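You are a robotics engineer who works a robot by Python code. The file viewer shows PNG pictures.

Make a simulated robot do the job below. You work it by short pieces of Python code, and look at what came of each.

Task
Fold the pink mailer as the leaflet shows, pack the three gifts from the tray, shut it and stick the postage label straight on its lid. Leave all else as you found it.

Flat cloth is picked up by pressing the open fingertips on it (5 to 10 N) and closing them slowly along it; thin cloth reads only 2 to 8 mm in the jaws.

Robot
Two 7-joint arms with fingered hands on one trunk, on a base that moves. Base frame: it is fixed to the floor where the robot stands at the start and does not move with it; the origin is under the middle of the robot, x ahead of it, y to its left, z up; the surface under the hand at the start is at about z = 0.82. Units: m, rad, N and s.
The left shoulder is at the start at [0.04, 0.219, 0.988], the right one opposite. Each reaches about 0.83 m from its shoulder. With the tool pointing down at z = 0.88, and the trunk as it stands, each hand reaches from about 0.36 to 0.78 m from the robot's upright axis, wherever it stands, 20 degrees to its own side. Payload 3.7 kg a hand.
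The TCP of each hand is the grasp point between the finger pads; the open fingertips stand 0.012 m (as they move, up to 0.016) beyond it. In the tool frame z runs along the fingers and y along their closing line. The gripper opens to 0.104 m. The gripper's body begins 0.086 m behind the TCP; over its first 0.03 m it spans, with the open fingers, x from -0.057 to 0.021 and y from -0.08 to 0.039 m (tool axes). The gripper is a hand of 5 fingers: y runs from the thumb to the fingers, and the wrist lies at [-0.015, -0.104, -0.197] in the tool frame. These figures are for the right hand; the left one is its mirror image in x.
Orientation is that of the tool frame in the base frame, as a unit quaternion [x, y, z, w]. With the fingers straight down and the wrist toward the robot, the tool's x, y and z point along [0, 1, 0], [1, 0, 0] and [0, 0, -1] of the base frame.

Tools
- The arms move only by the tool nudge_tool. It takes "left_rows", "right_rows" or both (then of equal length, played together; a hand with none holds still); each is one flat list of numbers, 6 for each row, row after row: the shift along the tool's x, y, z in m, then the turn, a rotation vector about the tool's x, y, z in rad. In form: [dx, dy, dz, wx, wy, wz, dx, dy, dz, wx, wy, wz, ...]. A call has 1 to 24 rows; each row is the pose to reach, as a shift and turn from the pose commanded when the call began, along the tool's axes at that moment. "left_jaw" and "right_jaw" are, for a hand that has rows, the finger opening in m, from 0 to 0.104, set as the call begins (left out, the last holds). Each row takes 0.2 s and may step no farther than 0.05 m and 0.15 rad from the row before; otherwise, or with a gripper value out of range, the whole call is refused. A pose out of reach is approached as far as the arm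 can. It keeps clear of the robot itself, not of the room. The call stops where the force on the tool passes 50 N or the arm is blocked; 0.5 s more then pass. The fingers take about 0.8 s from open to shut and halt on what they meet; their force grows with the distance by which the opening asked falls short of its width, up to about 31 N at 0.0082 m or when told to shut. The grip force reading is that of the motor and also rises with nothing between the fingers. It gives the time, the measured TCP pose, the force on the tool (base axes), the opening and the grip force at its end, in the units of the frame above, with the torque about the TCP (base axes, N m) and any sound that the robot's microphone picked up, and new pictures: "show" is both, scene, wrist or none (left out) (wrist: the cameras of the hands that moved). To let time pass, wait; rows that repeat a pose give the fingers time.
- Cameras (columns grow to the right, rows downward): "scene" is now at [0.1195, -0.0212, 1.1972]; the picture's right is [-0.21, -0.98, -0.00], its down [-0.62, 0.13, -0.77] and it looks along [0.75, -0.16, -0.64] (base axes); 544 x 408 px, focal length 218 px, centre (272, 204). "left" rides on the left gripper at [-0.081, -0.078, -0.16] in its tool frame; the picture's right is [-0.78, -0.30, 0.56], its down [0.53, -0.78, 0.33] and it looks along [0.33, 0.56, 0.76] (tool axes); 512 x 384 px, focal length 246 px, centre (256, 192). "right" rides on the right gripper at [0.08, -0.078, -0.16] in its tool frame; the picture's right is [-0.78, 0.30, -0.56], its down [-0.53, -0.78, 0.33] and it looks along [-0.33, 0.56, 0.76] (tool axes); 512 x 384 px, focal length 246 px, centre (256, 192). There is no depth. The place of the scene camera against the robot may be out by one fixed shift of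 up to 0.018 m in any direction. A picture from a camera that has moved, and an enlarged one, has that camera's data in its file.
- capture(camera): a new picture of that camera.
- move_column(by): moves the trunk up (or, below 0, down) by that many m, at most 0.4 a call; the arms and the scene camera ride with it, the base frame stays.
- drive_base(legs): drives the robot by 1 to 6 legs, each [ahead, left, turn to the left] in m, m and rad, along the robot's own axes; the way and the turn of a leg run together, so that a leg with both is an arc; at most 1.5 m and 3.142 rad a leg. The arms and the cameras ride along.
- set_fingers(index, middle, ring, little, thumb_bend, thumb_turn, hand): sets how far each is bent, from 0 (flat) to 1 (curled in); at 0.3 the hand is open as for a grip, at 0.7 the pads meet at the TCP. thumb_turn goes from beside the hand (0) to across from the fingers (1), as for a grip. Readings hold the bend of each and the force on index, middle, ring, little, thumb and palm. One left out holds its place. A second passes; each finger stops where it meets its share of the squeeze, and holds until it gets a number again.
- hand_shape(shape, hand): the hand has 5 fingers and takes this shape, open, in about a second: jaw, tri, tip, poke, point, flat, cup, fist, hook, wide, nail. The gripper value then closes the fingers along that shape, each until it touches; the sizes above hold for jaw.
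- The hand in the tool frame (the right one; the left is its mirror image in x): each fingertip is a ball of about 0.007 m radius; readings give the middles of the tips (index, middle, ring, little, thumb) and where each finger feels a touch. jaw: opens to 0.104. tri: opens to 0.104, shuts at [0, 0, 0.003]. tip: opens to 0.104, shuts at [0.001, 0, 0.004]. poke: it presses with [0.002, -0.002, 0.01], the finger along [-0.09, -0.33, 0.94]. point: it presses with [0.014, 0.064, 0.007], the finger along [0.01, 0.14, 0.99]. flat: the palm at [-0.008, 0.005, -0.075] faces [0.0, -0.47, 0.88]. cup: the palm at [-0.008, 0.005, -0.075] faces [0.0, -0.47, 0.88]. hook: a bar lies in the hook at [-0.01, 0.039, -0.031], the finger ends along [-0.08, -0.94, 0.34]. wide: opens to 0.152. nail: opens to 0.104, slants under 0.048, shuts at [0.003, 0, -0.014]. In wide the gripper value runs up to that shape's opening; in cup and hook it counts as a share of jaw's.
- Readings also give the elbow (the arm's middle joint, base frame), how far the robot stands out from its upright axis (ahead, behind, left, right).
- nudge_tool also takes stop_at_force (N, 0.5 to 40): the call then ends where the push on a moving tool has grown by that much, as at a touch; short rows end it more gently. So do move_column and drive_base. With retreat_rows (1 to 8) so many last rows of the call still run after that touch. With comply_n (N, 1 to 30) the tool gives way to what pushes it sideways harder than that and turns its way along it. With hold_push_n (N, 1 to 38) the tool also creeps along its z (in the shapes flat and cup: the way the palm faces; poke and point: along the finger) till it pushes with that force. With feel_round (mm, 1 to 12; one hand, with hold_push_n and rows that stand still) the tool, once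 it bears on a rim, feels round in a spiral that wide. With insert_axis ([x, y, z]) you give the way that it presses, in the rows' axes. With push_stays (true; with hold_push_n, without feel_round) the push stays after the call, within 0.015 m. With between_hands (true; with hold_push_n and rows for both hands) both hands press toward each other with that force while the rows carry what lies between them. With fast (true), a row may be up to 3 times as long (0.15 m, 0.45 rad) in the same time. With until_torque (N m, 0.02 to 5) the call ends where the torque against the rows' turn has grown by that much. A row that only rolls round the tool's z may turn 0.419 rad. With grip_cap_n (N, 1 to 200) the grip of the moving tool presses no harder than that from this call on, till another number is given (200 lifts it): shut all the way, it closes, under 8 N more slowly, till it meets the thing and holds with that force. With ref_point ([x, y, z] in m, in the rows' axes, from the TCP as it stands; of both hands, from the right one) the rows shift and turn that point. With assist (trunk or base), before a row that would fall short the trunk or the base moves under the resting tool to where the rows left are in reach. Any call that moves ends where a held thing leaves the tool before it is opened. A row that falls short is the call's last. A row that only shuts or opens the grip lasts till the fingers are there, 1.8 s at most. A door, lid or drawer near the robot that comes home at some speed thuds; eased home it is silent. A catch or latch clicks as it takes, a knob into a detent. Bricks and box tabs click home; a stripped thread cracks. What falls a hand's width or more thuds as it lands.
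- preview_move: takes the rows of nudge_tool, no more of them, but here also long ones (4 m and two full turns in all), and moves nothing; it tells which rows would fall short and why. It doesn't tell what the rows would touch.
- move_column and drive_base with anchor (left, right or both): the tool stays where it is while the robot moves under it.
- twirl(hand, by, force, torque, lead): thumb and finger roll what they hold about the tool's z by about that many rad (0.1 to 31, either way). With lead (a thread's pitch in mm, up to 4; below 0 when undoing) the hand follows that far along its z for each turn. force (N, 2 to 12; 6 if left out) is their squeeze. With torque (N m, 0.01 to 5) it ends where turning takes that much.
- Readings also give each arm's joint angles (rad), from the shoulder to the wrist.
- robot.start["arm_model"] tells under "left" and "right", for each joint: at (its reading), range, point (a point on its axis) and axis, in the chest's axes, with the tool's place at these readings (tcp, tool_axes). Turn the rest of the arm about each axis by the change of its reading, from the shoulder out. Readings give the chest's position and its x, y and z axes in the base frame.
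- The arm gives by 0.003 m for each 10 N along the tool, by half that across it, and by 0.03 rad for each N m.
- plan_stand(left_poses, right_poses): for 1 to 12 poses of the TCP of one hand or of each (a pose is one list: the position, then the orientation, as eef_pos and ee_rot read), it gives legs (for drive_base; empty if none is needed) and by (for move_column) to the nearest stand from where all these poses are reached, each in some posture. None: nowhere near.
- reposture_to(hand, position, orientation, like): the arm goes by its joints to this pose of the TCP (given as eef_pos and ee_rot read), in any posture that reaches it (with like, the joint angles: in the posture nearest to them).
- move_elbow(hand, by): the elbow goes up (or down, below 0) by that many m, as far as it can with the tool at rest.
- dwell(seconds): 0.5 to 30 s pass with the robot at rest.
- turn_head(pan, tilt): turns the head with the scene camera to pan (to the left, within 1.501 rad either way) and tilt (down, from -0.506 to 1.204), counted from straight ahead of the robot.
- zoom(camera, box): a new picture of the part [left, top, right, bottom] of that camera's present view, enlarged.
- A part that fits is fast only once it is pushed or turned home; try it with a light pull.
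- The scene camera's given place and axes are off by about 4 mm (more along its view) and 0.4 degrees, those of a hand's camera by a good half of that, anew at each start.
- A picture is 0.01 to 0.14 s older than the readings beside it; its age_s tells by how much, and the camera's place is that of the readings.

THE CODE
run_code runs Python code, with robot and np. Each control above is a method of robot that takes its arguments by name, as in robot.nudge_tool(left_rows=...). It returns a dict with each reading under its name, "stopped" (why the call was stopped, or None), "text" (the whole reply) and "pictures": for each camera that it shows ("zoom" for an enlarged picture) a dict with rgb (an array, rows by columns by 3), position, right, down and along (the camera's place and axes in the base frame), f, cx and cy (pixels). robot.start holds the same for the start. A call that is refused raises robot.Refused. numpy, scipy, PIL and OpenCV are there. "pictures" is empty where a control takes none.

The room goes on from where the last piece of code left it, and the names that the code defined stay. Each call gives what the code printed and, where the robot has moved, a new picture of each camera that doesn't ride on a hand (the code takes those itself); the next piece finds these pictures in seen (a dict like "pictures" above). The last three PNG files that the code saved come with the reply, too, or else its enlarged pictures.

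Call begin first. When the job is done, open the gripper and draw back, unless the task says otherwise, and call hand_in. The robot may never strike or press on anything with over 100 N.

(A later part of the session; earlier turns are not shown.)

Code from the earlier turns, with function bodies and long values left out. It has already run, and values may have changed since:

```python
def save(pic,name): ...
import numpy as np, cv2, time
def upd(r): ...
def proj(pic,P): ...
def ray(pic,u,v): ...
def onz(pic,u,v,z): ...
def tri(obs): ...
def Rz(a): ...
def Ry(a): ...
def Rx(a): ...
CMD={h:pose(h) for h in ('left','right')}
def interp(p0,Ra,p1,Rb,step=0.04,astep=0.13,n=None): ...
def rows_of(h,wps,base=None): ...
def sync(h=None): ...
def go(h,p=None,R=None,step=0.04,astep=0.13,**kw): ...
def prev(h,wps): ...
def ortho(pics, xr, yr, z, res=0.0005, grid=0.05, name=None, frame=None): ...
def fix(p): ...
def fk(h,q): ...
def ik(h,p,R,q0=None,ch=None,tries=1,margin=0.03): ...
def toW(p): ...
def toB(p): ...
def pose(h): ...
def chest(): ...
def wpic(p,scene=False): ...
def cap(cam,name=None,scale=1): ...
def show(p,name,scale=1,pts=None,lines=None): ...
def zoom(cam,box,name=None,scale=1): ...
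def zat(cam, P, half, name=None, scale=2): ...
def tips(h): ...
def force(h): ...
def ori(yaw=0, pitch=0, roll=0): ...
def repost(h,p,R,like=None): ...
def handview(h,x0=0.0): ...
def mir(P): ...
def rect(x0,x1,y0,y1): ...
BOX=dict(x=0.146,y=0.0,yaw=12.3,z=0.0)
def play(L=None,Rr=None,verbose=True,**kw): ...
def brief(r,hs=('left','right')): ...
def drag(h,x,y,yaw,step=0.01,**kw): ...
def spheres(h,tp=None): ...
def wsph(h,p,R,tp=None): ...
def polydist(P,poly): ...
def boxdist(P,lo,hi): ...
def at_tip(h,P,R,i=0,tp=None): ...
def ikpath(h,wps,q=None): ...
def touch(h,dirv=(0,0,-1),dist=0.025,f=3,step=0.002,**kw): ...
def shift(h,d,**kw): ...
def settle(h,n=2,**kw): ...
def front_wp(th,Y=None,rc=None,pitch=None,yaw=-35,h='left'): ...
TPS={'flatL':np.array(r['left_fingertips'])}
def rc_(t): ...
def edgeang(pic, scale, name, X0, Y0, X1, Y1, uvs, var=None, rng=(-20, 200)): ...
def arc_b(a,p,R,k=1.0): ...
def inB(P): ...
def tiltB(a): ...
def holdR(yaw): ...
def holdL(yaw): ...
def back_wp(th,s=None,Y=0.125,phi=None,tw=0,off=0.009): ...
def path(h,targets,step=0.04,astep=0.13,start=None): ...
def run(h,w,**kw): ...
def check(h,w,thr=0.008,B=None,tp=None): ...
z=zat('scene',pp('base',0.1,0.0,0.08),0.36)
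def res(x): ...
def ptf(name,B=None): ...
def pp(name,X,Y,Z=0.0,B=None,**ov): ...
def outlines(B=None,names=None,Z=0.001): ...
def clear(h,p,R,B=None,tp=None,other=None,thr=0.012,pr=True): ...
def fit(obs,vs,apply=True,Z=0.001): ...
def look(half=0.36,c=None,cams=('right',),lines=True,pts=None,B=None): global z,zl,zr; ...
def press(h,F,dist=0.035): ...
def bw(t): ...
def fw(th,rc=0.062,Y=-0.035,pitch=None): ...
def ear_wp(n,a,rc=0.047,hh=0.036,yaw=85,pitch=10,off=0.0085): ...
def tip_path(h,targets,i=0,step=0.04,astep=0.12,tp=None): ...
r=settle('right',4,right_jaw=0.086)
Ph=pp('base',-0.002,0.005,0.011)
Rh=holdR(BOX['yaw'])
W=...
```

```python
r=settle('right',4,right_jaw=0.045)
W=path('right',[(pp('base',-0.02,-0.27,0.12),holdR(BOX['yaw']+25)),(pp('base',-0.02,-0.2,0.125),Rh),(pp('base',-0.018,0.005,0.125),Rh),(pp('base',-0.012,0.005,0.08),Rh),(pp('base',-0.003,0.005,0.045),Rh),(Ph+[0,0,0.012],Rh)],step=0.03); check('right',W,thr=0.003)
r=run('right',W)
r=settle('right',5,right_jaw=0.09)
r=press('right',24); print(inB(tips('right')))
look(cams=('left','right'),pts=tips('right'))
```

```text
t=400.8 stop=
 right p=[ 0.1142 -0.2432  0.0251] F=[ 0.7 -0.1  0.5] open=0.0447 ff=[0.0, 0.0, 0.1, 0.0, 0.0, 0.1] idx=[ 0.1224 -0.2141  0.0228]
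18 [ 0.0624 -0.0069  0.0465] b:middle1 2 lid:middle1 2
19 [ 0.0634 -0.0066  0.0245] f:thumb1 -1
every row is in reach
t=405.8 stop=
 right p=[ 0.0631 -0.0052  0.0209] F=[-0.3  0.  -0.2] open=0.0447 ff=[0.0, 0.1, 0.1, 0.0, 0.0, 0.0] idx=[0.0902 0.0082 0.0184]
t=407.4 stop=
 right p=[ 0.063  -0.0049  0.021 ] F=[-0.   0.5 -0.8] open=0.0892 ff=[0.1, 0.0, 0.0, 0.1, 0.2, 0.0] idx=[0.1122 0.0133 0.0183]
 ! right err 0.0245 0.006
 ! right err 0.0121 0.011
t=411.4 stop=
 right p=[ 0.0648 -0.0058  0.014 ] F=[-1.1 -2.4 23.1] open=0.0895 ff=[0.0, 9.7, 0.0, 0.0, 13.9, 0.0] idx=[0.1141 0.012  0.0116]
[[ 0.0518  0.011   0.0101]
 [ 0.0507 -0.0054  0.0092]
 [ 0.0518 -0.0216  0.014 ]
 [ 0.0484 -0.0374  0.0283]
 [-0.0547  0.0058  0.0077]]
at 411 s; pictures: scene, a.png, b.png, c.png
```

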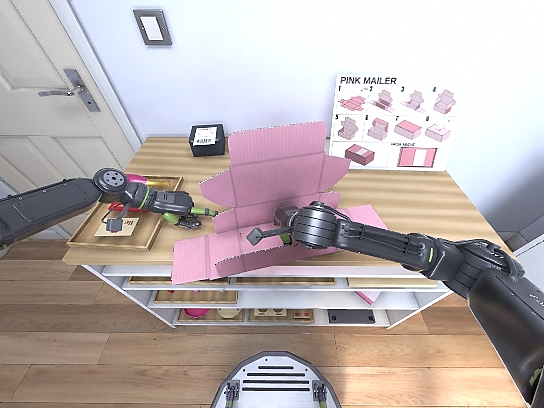

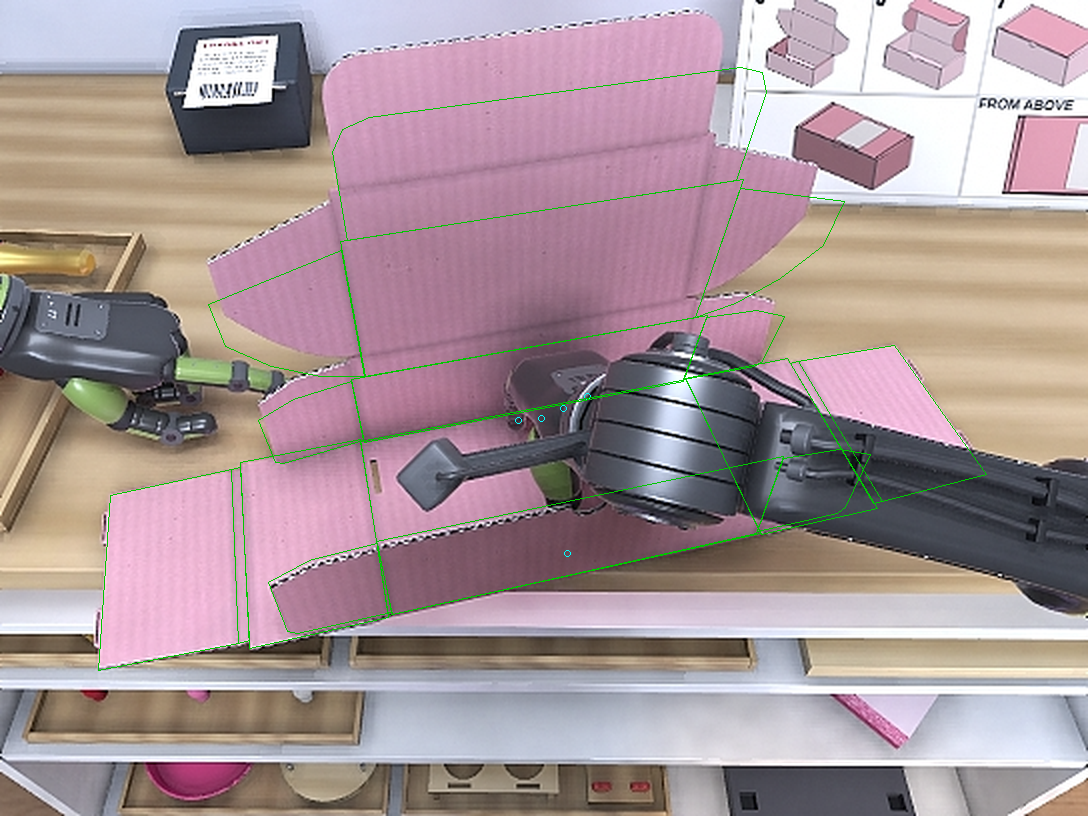

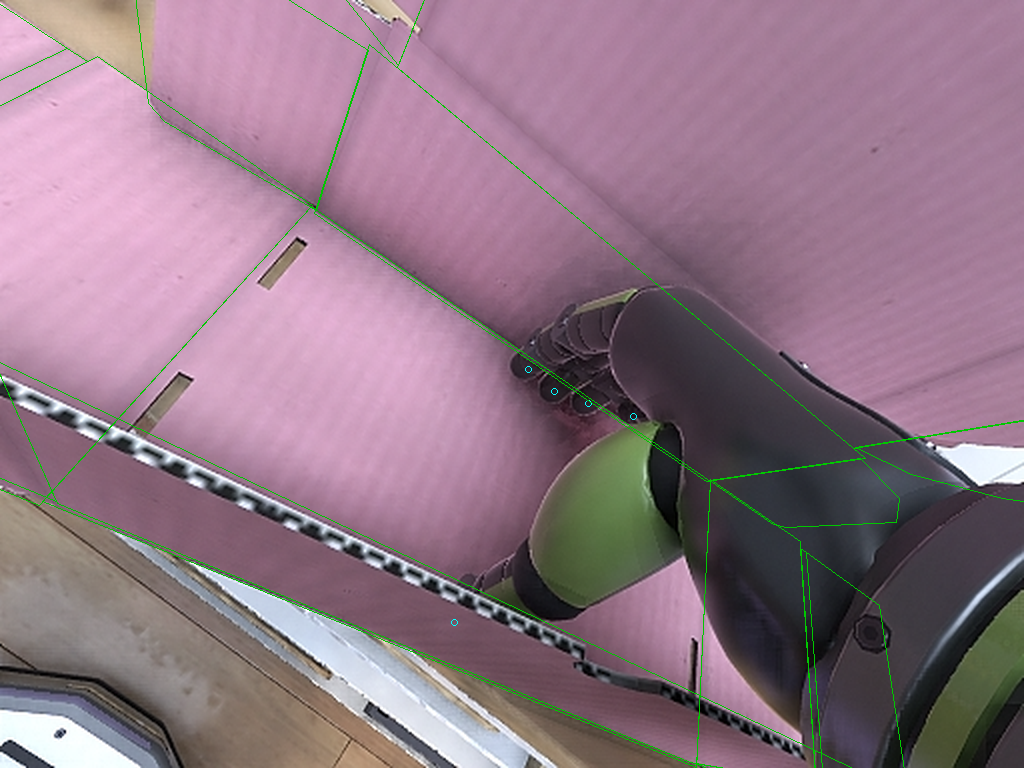

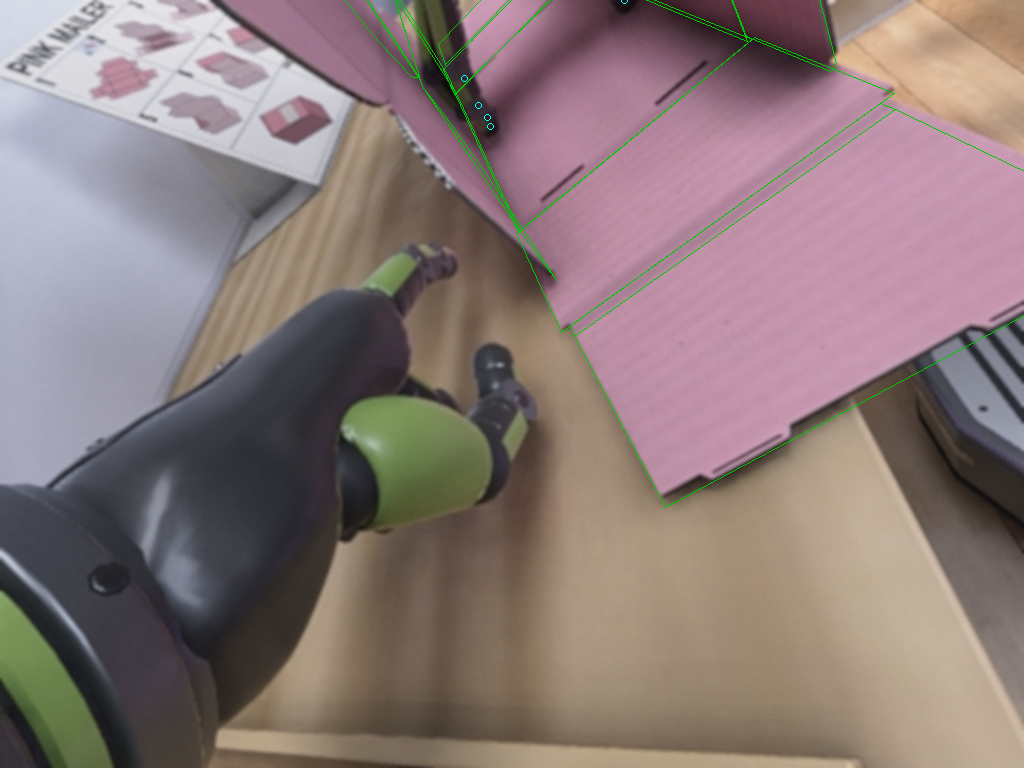

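```python
BOX.update(b=86,lid=2,f=92,x=0.067)
r=upd(robot.set_fingers(index=0.0,hand='left')); print(r['left_fingertips'][0],r['right_finger forces'])
def ew(n,a): return ear_wp(n,a,rc=0.049,hh=0.026,yaw=88,pitch=4)
for a in (-15,0,60,130): clear('left',*ew('ebl',a),B=dict(BOX,ebl=max(0,a)),thr=0.008)
r=go('left',*ew('ebl',-15),step=0.01)
r=play([ew('ebl',a) for a in np.linspace(-15,45,10)[1:]]+[ew('ebl',45)]); print(inB(tips('left')[0]),r['right_finger forces'])
BOX.update(ebl=38)
look(cams=('left','right'),pts=tips('left'))
```

```text
[-0.0109, 0.0956, -0.0238] [0.0, 7.7, 0.0, 0.0, 16.4, 0.0]

ebl:index2 -2
ebl:indextip 0
ebl:indextip 1
t=414.2 stop=
 left p=[ 0.0959  0.2661 -0.0044] F=[-0.4  0.1  0.2] open=0.0509 ff=[0.0, 0.0, 0.1, 0.1, 0.0, 0.0] idx=[0.1105 0.1726 0.0252]
t=416.7 stop=
 left p=[ 0.0505  0.25   -0.0033] F=[-0.6  1.  -0.5] open=0.0520 ff=[1.3, 0.0, 0.0, 0.0, 0.0, 0.0] idx=[0.0664 0.1559 0.0276]
[[0.039  0.1623 0.0261]] [0.0, 9.4, 0.0, 0.0, 14.9, 0.1]
at 417 s; pictures: scene, a.png, b.png, c.png
```

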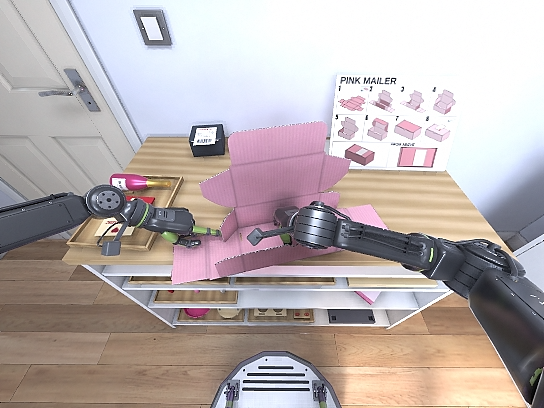

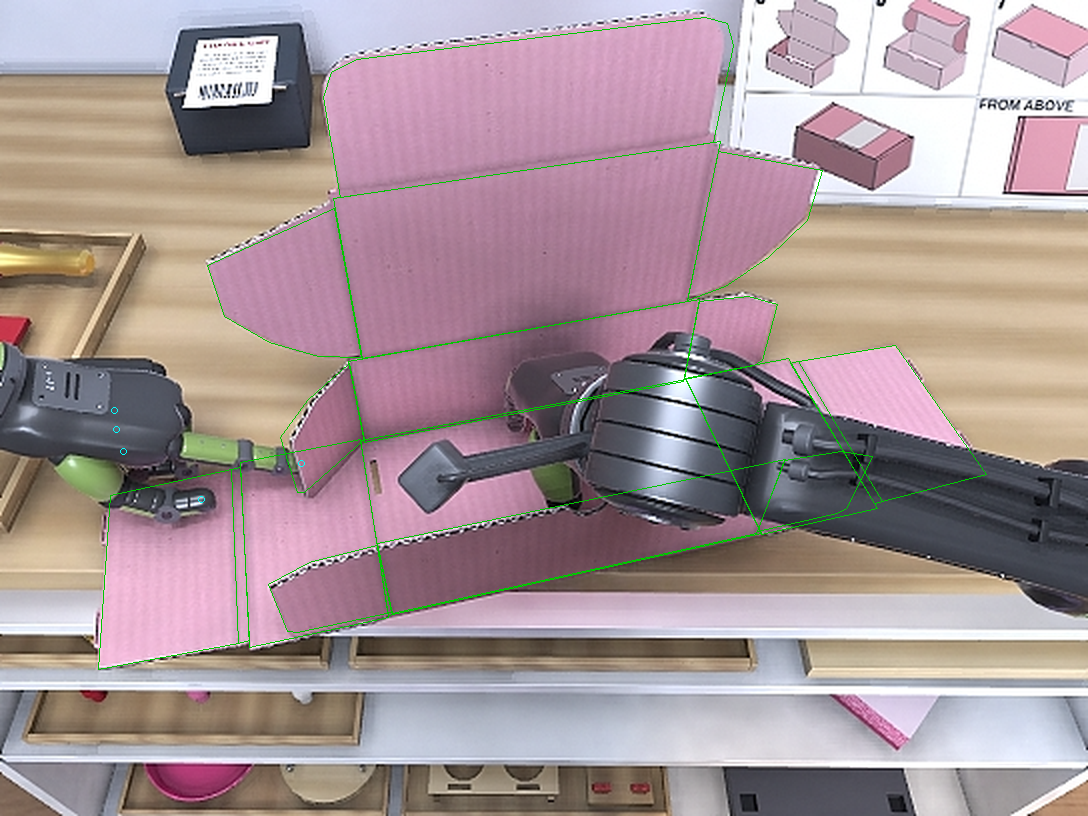

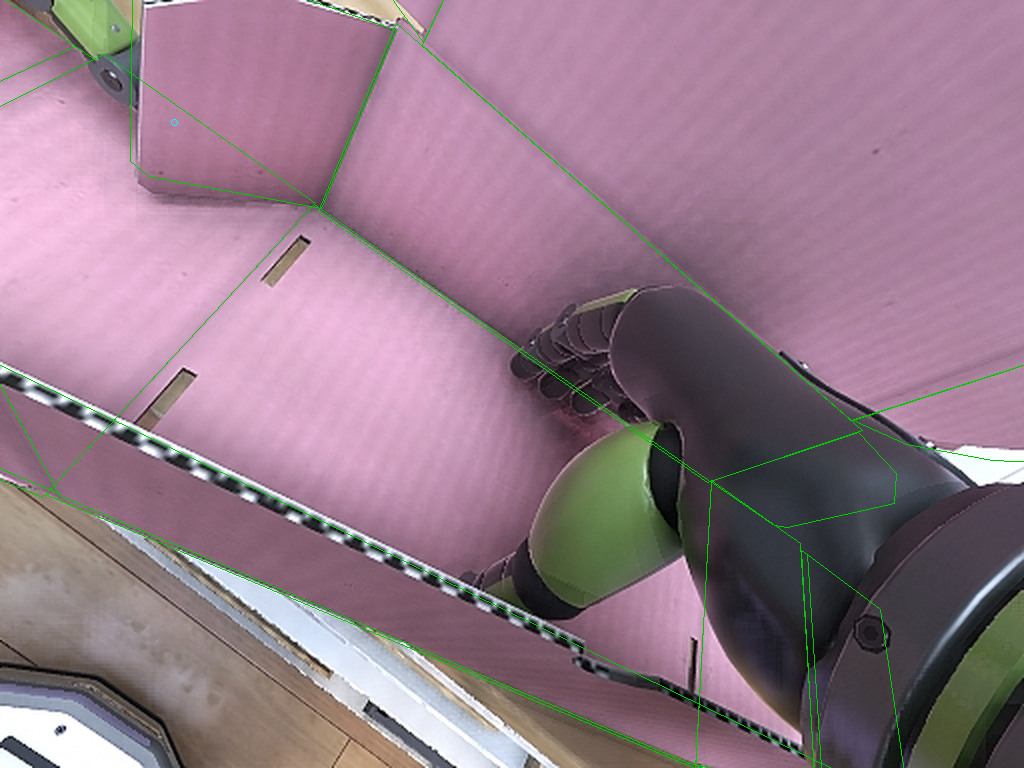

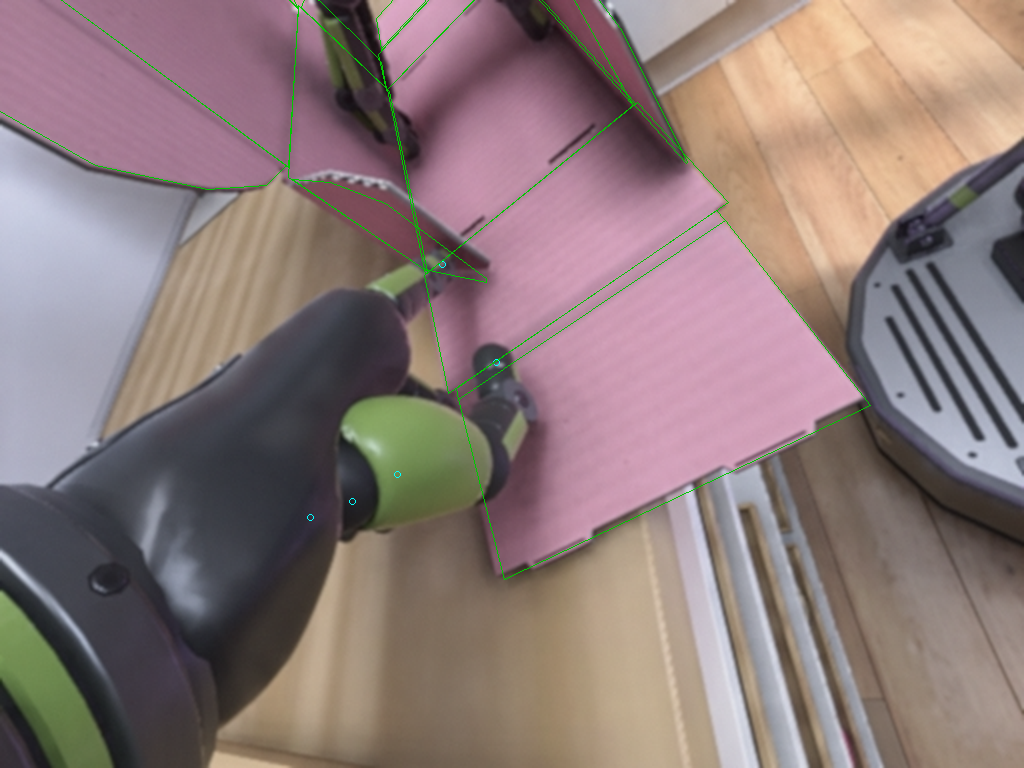

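```python
r=play([ew('ebl',a) for a in np.linspace(45,122,12)[1:]]+[ew('ebl',122)]*2); print(inB(tips('left')[0]),r['right_finger forces'])
BOX.update(ebl=122)
zr=cap('right'); show(zr,'c.png',2,lines=outlines())
r=play([ew('ebl',a) for a in np.linspace(122,65,7)[1:]]+[ew('ebl',65)])
BOX.update(ebl=88)
look(cams=('right',),pts=tips('left'))
```

```text
t=419.8 stop=
 left p=[ 0.0477  0.1894 -0.0052] F=[-0.3  0.7 -0.8] open=0.0492 ff=[0.9, 0.0, 0.0, 0.0, 0.1, 0.0] idx=[0.0545 0.0954 0.0241]
[[0.0132 0.1062 0.0226]] [0.0, 9.2, 0.0, 0.1, 14.2, 0.0]
t=422.2 stop=
 left p=[ 0.0421  0.2343 -0.0046] F=[ 1.5  0.1 -0.9] open=0.0512 ff=[0.0, 0.1, 0.0, 0.1, 0.1, 0.1] idx=[0.055  0.1404 0.0261]
at 422 s; pictures: scene, c.png, a.png, b.png
```

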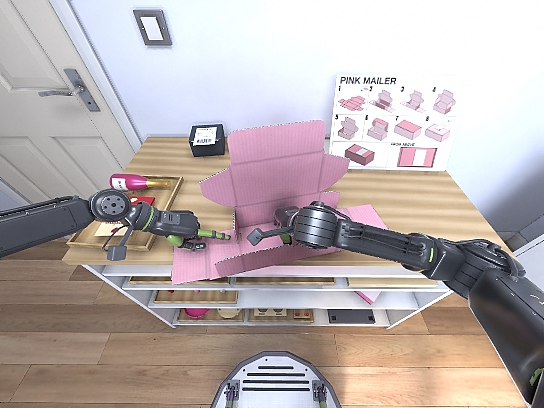

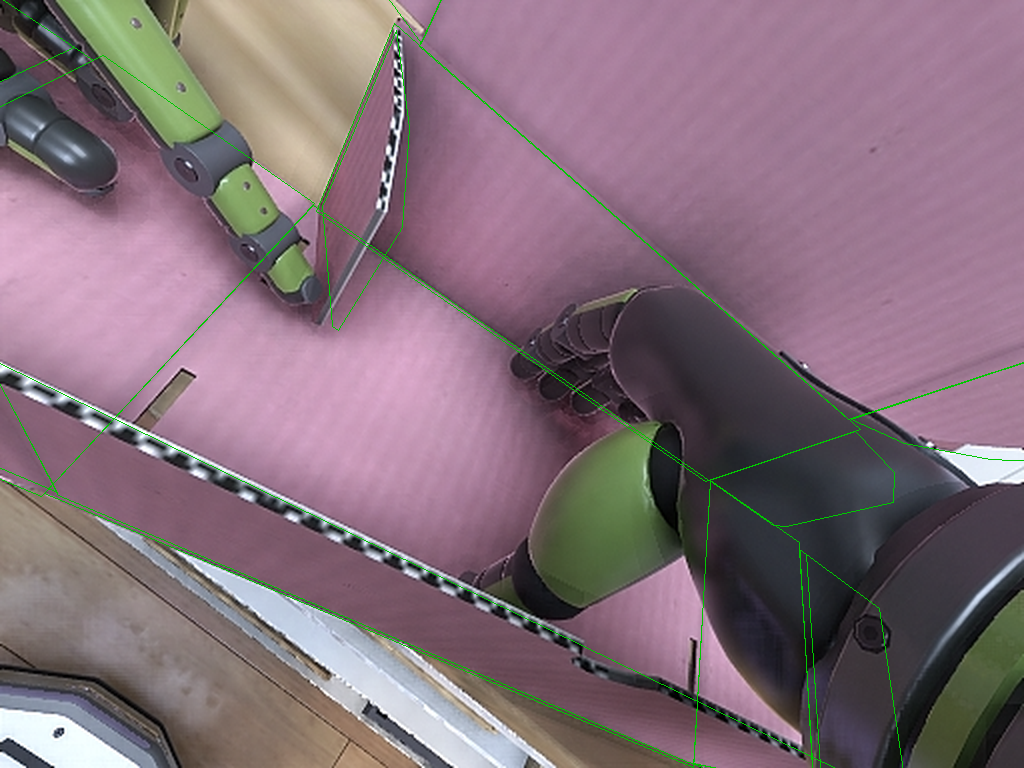

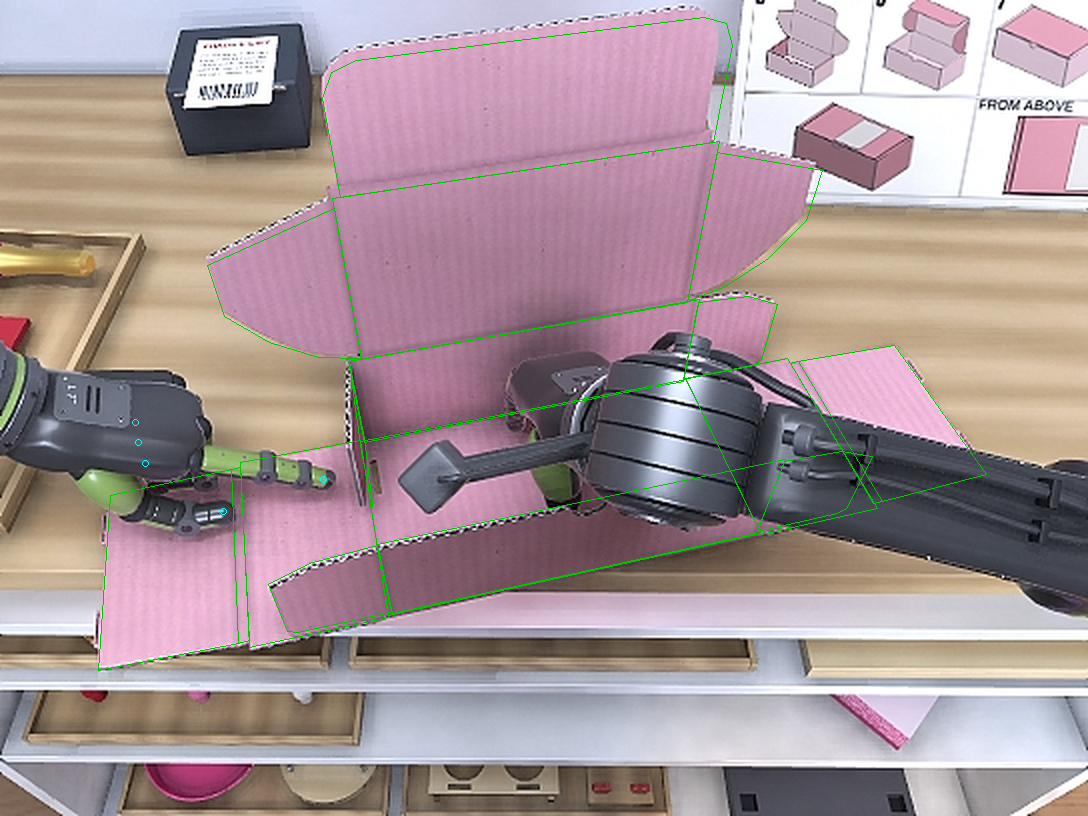

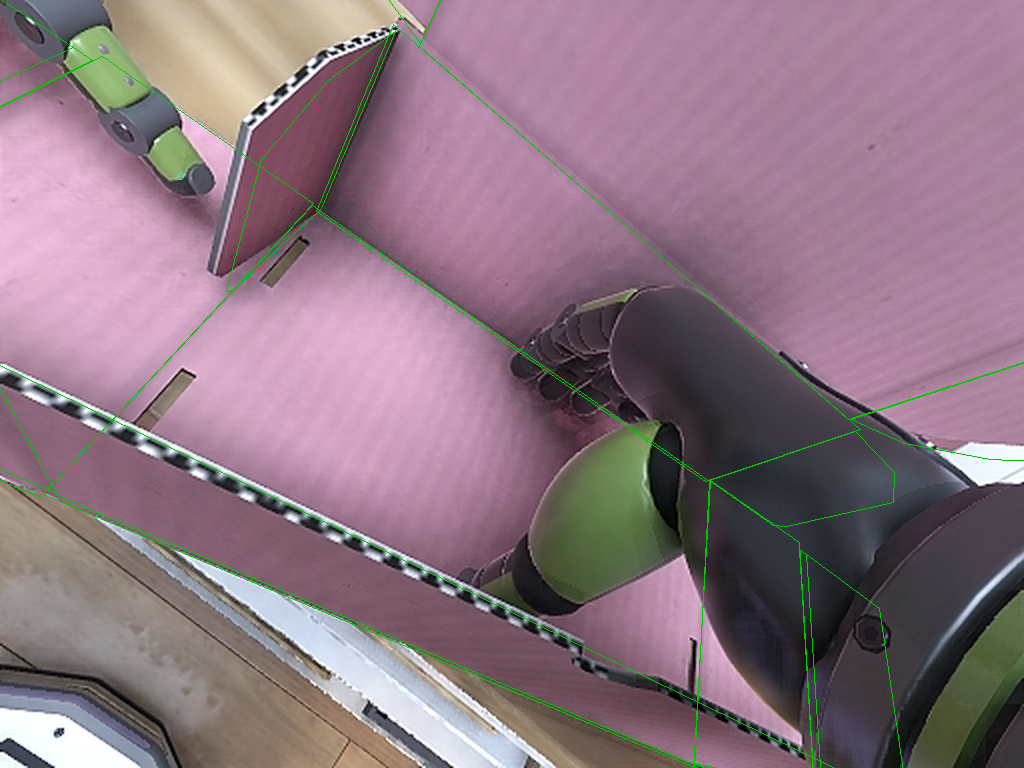

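```python
def ew(n,a,hh=0.026): return ear_wp(n,a,rc=np.interp(a,[60,100],[0.049,0.043]),hh=hh,yaw=88,pitch=4)
r=play([ew('ebl',a) for a in np.linspace(65,131,10)[1:]]+[ew('ebl',131)]*2); print(inB(tips('left')[0]),r['right_finger forces'])
r=play([ew('ebl',a) for a in np.linspace(131,65,7)[1:]]+[ew('ebl',65)])
zr=cap('right'); show(zr,'b.png',2,lines=outlines())
def ewf(a): return ear_wp('efl',a,rc=np.interp(a,[60,100],[0.051,0.043]),hh=0.02,yaw=np.interp(a,[0,90],[84,92]),pitch=0)
Yb=Rz(BOX['yaw'])[:,1]
w0=ewf(-18)
W=tip_path('left',[at_tip('left',pp('base',0.02,0.2,0.04),CMD['left'][1]),at_tip('left',pp('base',-0.04,0.212,0.04),w0[1]),(w0[0]+Yb*0.04+[0,0,0.015],w0[1]),w0],step=0.03); check('left',W)
for a in (0,30,60,90,130): clear('left',*ewf(a),B=dict(BOX,efl=a,f=90),thr=0.008)
```

```text
t=424.9 stop=
 left p=[ 0.0562  0.1859 -0.0052] F=[-0.7 -0.1  0.6] open=0.0528 ff=[1.4, 0.1, 0.1, 0.0, 0.1, 0.0] idx=[0.073  0.0907 0.0267]
[[0.0299 0.0974 0.0252]] [0.0, 7.2, 0.1, 0.0, 15.8, 0.1]
t=426.4 stop=
 left p=[ 0.0425  0.2352 -0.0053] F=[ 0.5 -0.3  0.6] open=0.0506 ff=[0.1, 0.0, 0.0, 0.0, 0.1, 0.0] idx=[0.0567 0.1409 0.0243]
every row is in reach
efl:index2 -1
efl:indextip -0
efl:indextip 0
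efl:indextip 0
efl:indextip 0
at 426 s; pictures: scene, b.png
```

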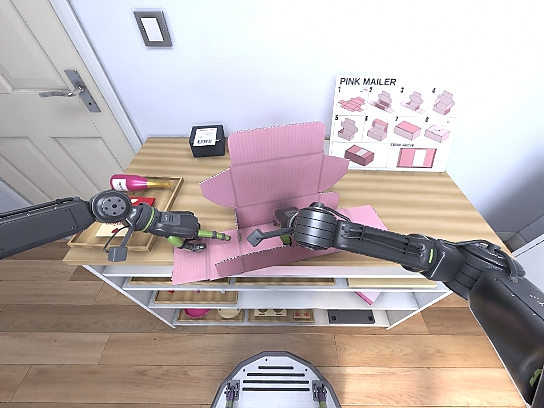

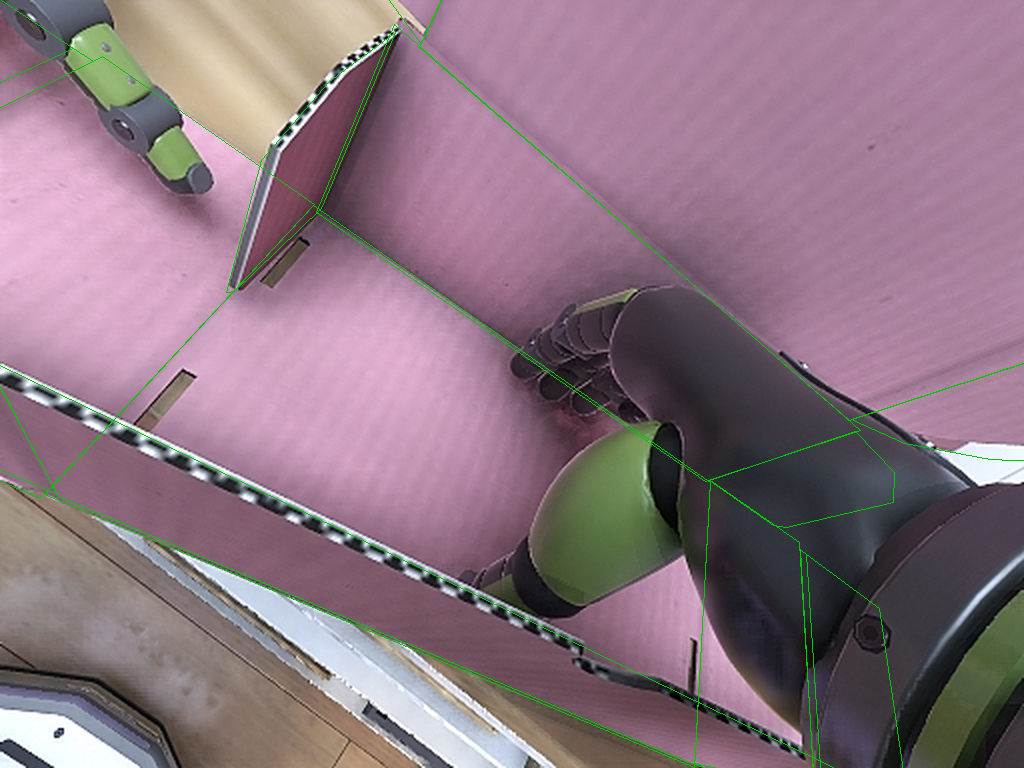

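```python
BOX['ebl']=89
r=run('left',W)
r=play([ewf(a) for a in np.linspace(-18,22,7)[1:]]+[ewf(22)]); print(inB(tips('left')[0]),r['right_finger forces'])
if r['left_finger forces'][0]<3:
    r=play([ewf(a) for a in np.linspace(22,48,5)[1:]]+[ewf(48)]); print(inB(tips('left')[0]),r['right_finger forces'])
BOX['efl']=45
look(cams=('left','right'),pts=tips('left'))
```

```text
t=429.4 stop=
 left p=[-0.083   0.224  -0.0038] F=[-0.1  1.1  0.9] open=0.0506 ff=[0.0, 0.0, 0.0, 0.1, 0.1, 0.1] idx=[-0.0617  0.1292  0.0192]
t=431.3 stop=
 left p=[-0.0474  0.2393 -0.0045] F=[-1.8  0.4 -0.3] open=0.0514 ff=[1.5, 0.1, 0.1, 0.0, 0.1, 0.1] idx=[-0.0295  0.1447  0.0189]
[[-0.0568  0.1741  0.0174]] [0.1, 7.0, 0.0, 0.0, 14.9, 0.1]
t=433.6 stop=
 left p=[-0.0218  0.2352 -0.0043] F=[-0.2  1.2 -0.8] open=0.0527 ff=[1.2, 0.0, 0.1, 0.0, 0.1, 0.0] idx=[-0.0033  0.1399  0.0203]
[[-0.0324  0.1632  0.0188]] [0.1, 7.3, 0.0, 0.1, 14.7, 0.0]
at 434 s; pictures: scene, a.png, b.png, c.png
```

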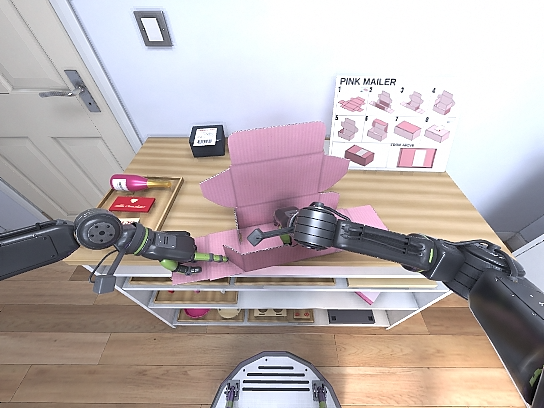

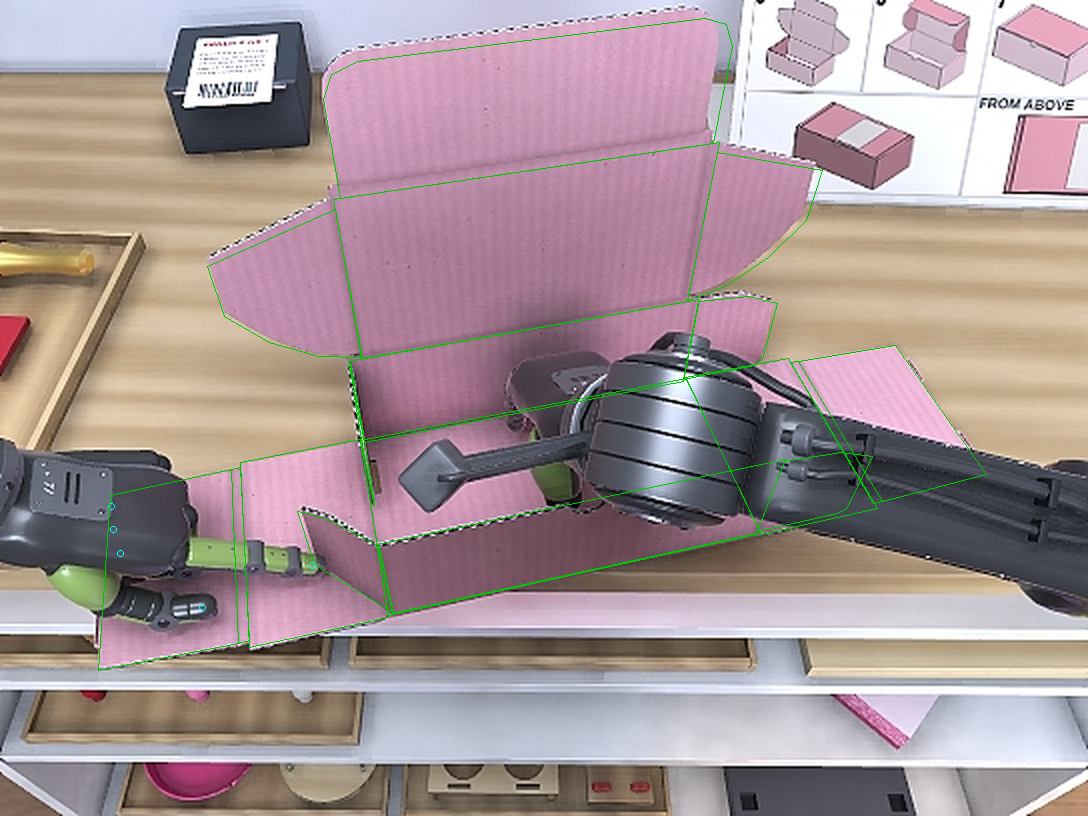

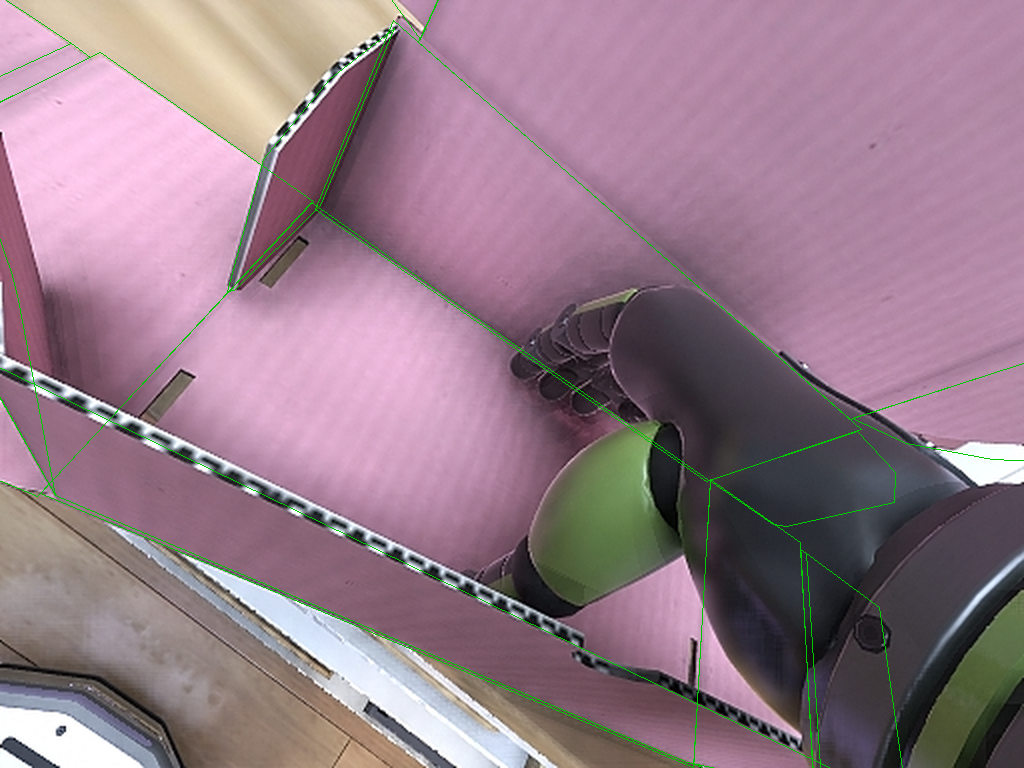

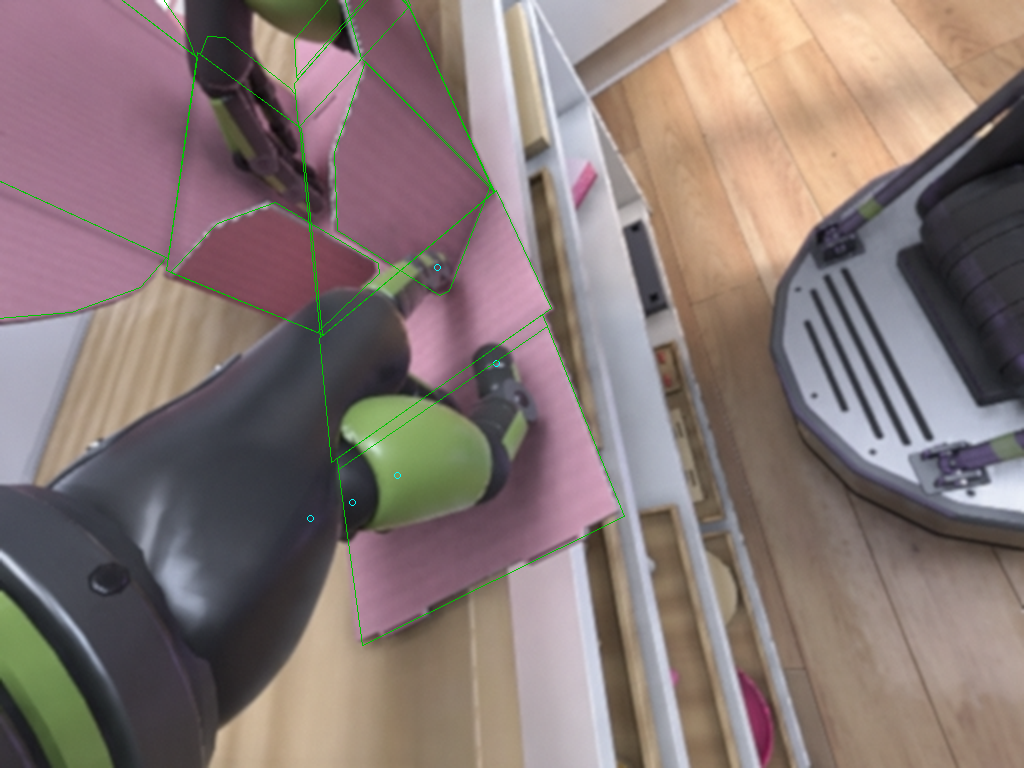

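```python
r=play([ewf(a) for a in np.linspace(48,95,8)[1:]]+[ewf(95)]); print(inB(tips('left')[0]),r['right_finger forces'])
if r['left_finger forces'][0]<3:
    r=play([ewf(a) for a in np.linspace(95,126,6)[1:]]+[ewf(126)]*2); print(inB(tips('left')[0]),r['right_finger forces'])
    BOX['efl']=122; zr=cap('right'); show(zr,'c.png',2,lines=outlines())
    r=play([ewf(a) for a in np.linspace(126,62,7)[1:]]+[ewf(62)])
BOX['efl']=88
look(cams=('right',),pts=tips('left'))
```

```text
t=435.8 stop=
 left p=[ 0.0045  0.2034 -0.0042] F=[-0.7  1.7  0.4] open=0.0516 ff=[1.2, 0.0, 0.0, 0.1, 0.0, 0.1] idx=[0.0107 0.1049 0.0198]
[[-0.0271  0.1259  0.0183]] [0.0, 7.2, 0.0, 0.0, 15.2, 0.0]
t=437.8 stop=
 left p=[ 0.0073  0.181  -0.0037] F=[0.6 1.9 1. ] open=0.0561 ff=[1.5, 0.0, 0.0, 0.1, 0.0, 0.1] idx=[0.016  0.0789 0.0267]
[[-0.0281  0.0994  0.0252]] [0.0, 7.4, 0.0, 0.0, 15.1, 0.0]
t=439.7 stop=
 left p=[-0.0089  0.2294 -0.0042] F=[0. 0. 0.] open=0.0509 ff=[0.0, 0.0, 0.0, 0.0, 0.1, 0.0] idx=[0.0024 0.1335 0.0198]
at 440 s; pictures: scene, c.png, a.png, b.png
```

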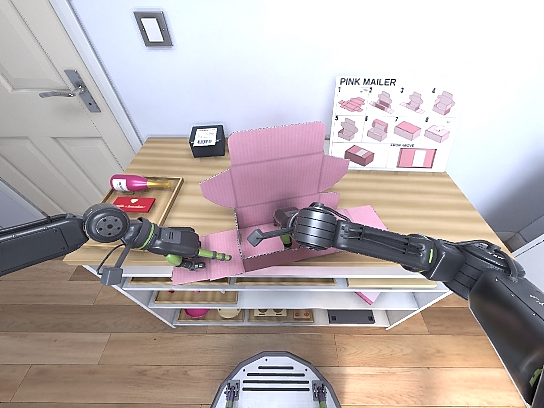

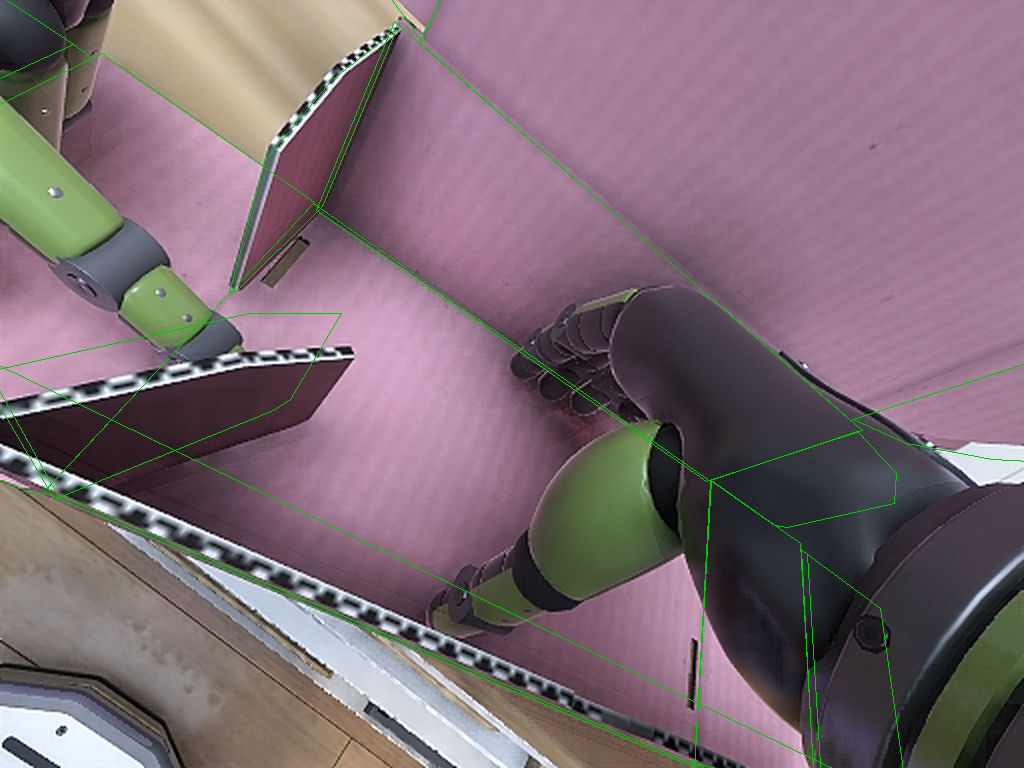

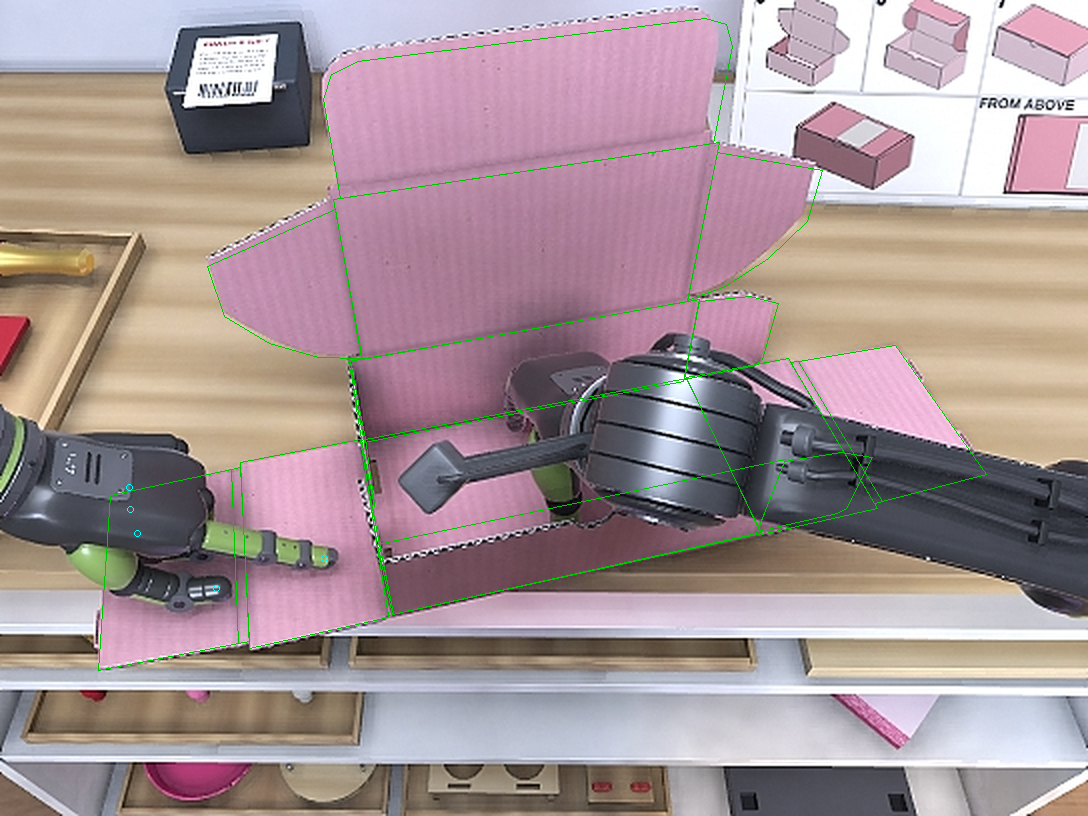

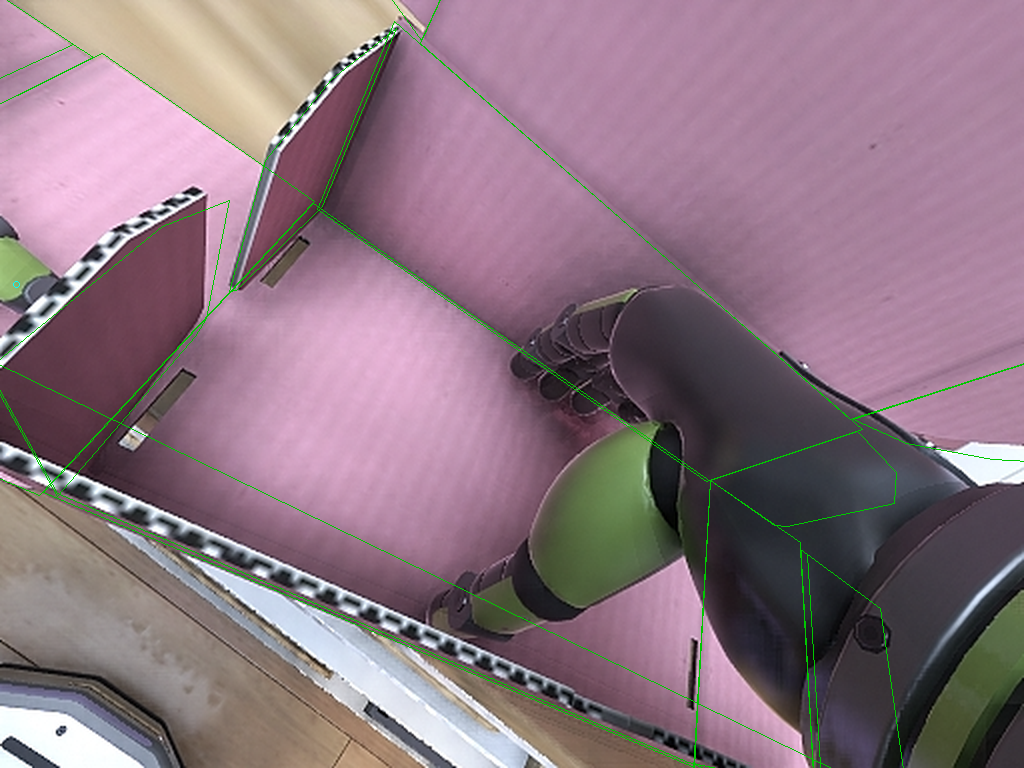

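```python
BOX.update(efl=87,f=84)
def sw(a,off=0.0085,X=-0.043,Y=0.222,h='left',yaw=-48):
    s='l' if h=='left' else 'r'; sg=1 if h=='left' else -1
    return at_tip(h,pp('so'+s,X,sg*Y,-off,**{'so'+s:a}),ori(yaw,np.interp(a,[0,50],[36,25])),0,TPS['ptL' if sg>0 else 'ptR'])
w0=sw(0,off=0.016)
pre=(w0[0]+[-0.045,0.02,0],w0[1])
W=tip_path('left',[at_tip('left',pp('base',-0.06,0.2,0.06),CMD['left'][1]),at_tip('left',pp('base',-0.12,0.24,0.065),w0[1]),pre,w0],step=0.03); check('left',W); print(len(W))
for a in (5,25,50): clear('left',*sw(a),B=dict(BOX,sol=a),thr=0.008)
ikpath('left',W+[sw(a) for a in (5,25,50)]);
```

```text
14 [-0.0825  0.2566 -0.0913] sil:index2 5
15 [-0.06    0.2466 -0.0913] sil:index1 -4
every row is in reach
16
sol:indextip 7 spl:indextip 3 sil:index1 -9
sol:indextip 7 spl:indextip 3 sil:index1 0
sol:indextip 7 spl:indextip 2 sil:indextip 1
ik err mm [ 0.  0.  0.  0.  0.  0.  0.  0. 13. 31. 43. 56. 69. 81. 86.  0.  0.  0.
  0.] [-1.03  1.44  0.25  2.3   2.83 -0.03 -1.91]
at 440 s; pictures: scene
```

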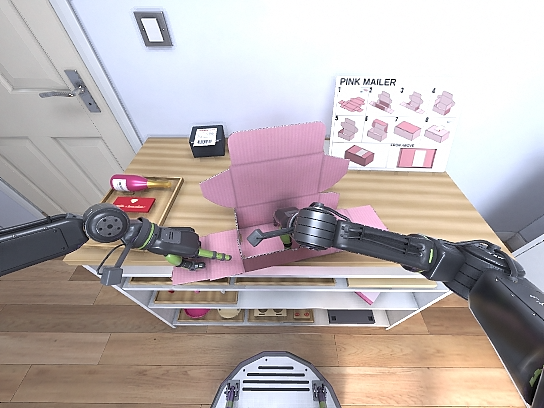

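```python
def sw(a,off=0.0085,X=-0.043,Y=0.222,h='left',yaw=-45):
    s='l' if h=='left' else 'r'; sg=1 if h=='left' else -1
    return at_tip(h,pp('so'+s,X,sg*Y,-off,**{'so'+s:a}),ori(yaw,np.interp(a,[0,50],[41,25])),0,TPS['ptL' if sg>0 else 'ptR'])
w0=sw(0,off=0.02)
pre=(w0[0]+[-0.045,0.02,0],w0[1])
W=tip_path('left',[at_tip('left',pp('base',-0.06,0.2,0.06),CMD['left'][1]),at_tip('left',pp('base',-0.11,0.25,0.065),w0[1]),pre,w0],step=0.03); check('left',W)
r=run('left',W); print(r['left_joint angles'],r['right_finger forces'])
if not r['bad']:
    r=play([sw(a) for a in np.linspace(0,25,7)]+[sw(25)]); print(inB(tips('left')[0]),r['right_finger forces'])
BOX['sol']=22
look(cams=('left','right'),pts=tips('left'))
```

```text
15 [-0.058   0.2399 -0.1005] sil:index1 3
every row is in reach
t=445.2 stop=
 left p=[-0.0589  0.2426 -0.0984] F=[-0.1  0.2 -0.1] open=0.0532 ff=[0.0, 0.1, 0.0, 0.0, 0.0, 0.0] idx=[-0.0279  0.1936 -0.0139]
[-0.531, 0.326, 0.305, 1.799, 1.881, -0.986, -1.674] [0.0, 6.7, 0.0, 0.1, 14.9, 0.0]
t=448.0 stop=
 left p=[-0.0657  0.2457 -0.0379] F=[ 0.   1.4 -0.7] open=0.0522 ff=[1.3, 0.0, 0.0, 0.0, 0.0, 0.1] idx=[-0.0262  0.1899  0.036 ]
[[-0.0428  0.2173  0.0345]] [0.1, 8.1, 0.1, 0.1, 13.5, 0.0]
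at 448 s; pictures: scene, a.png, b.png, c.png
```

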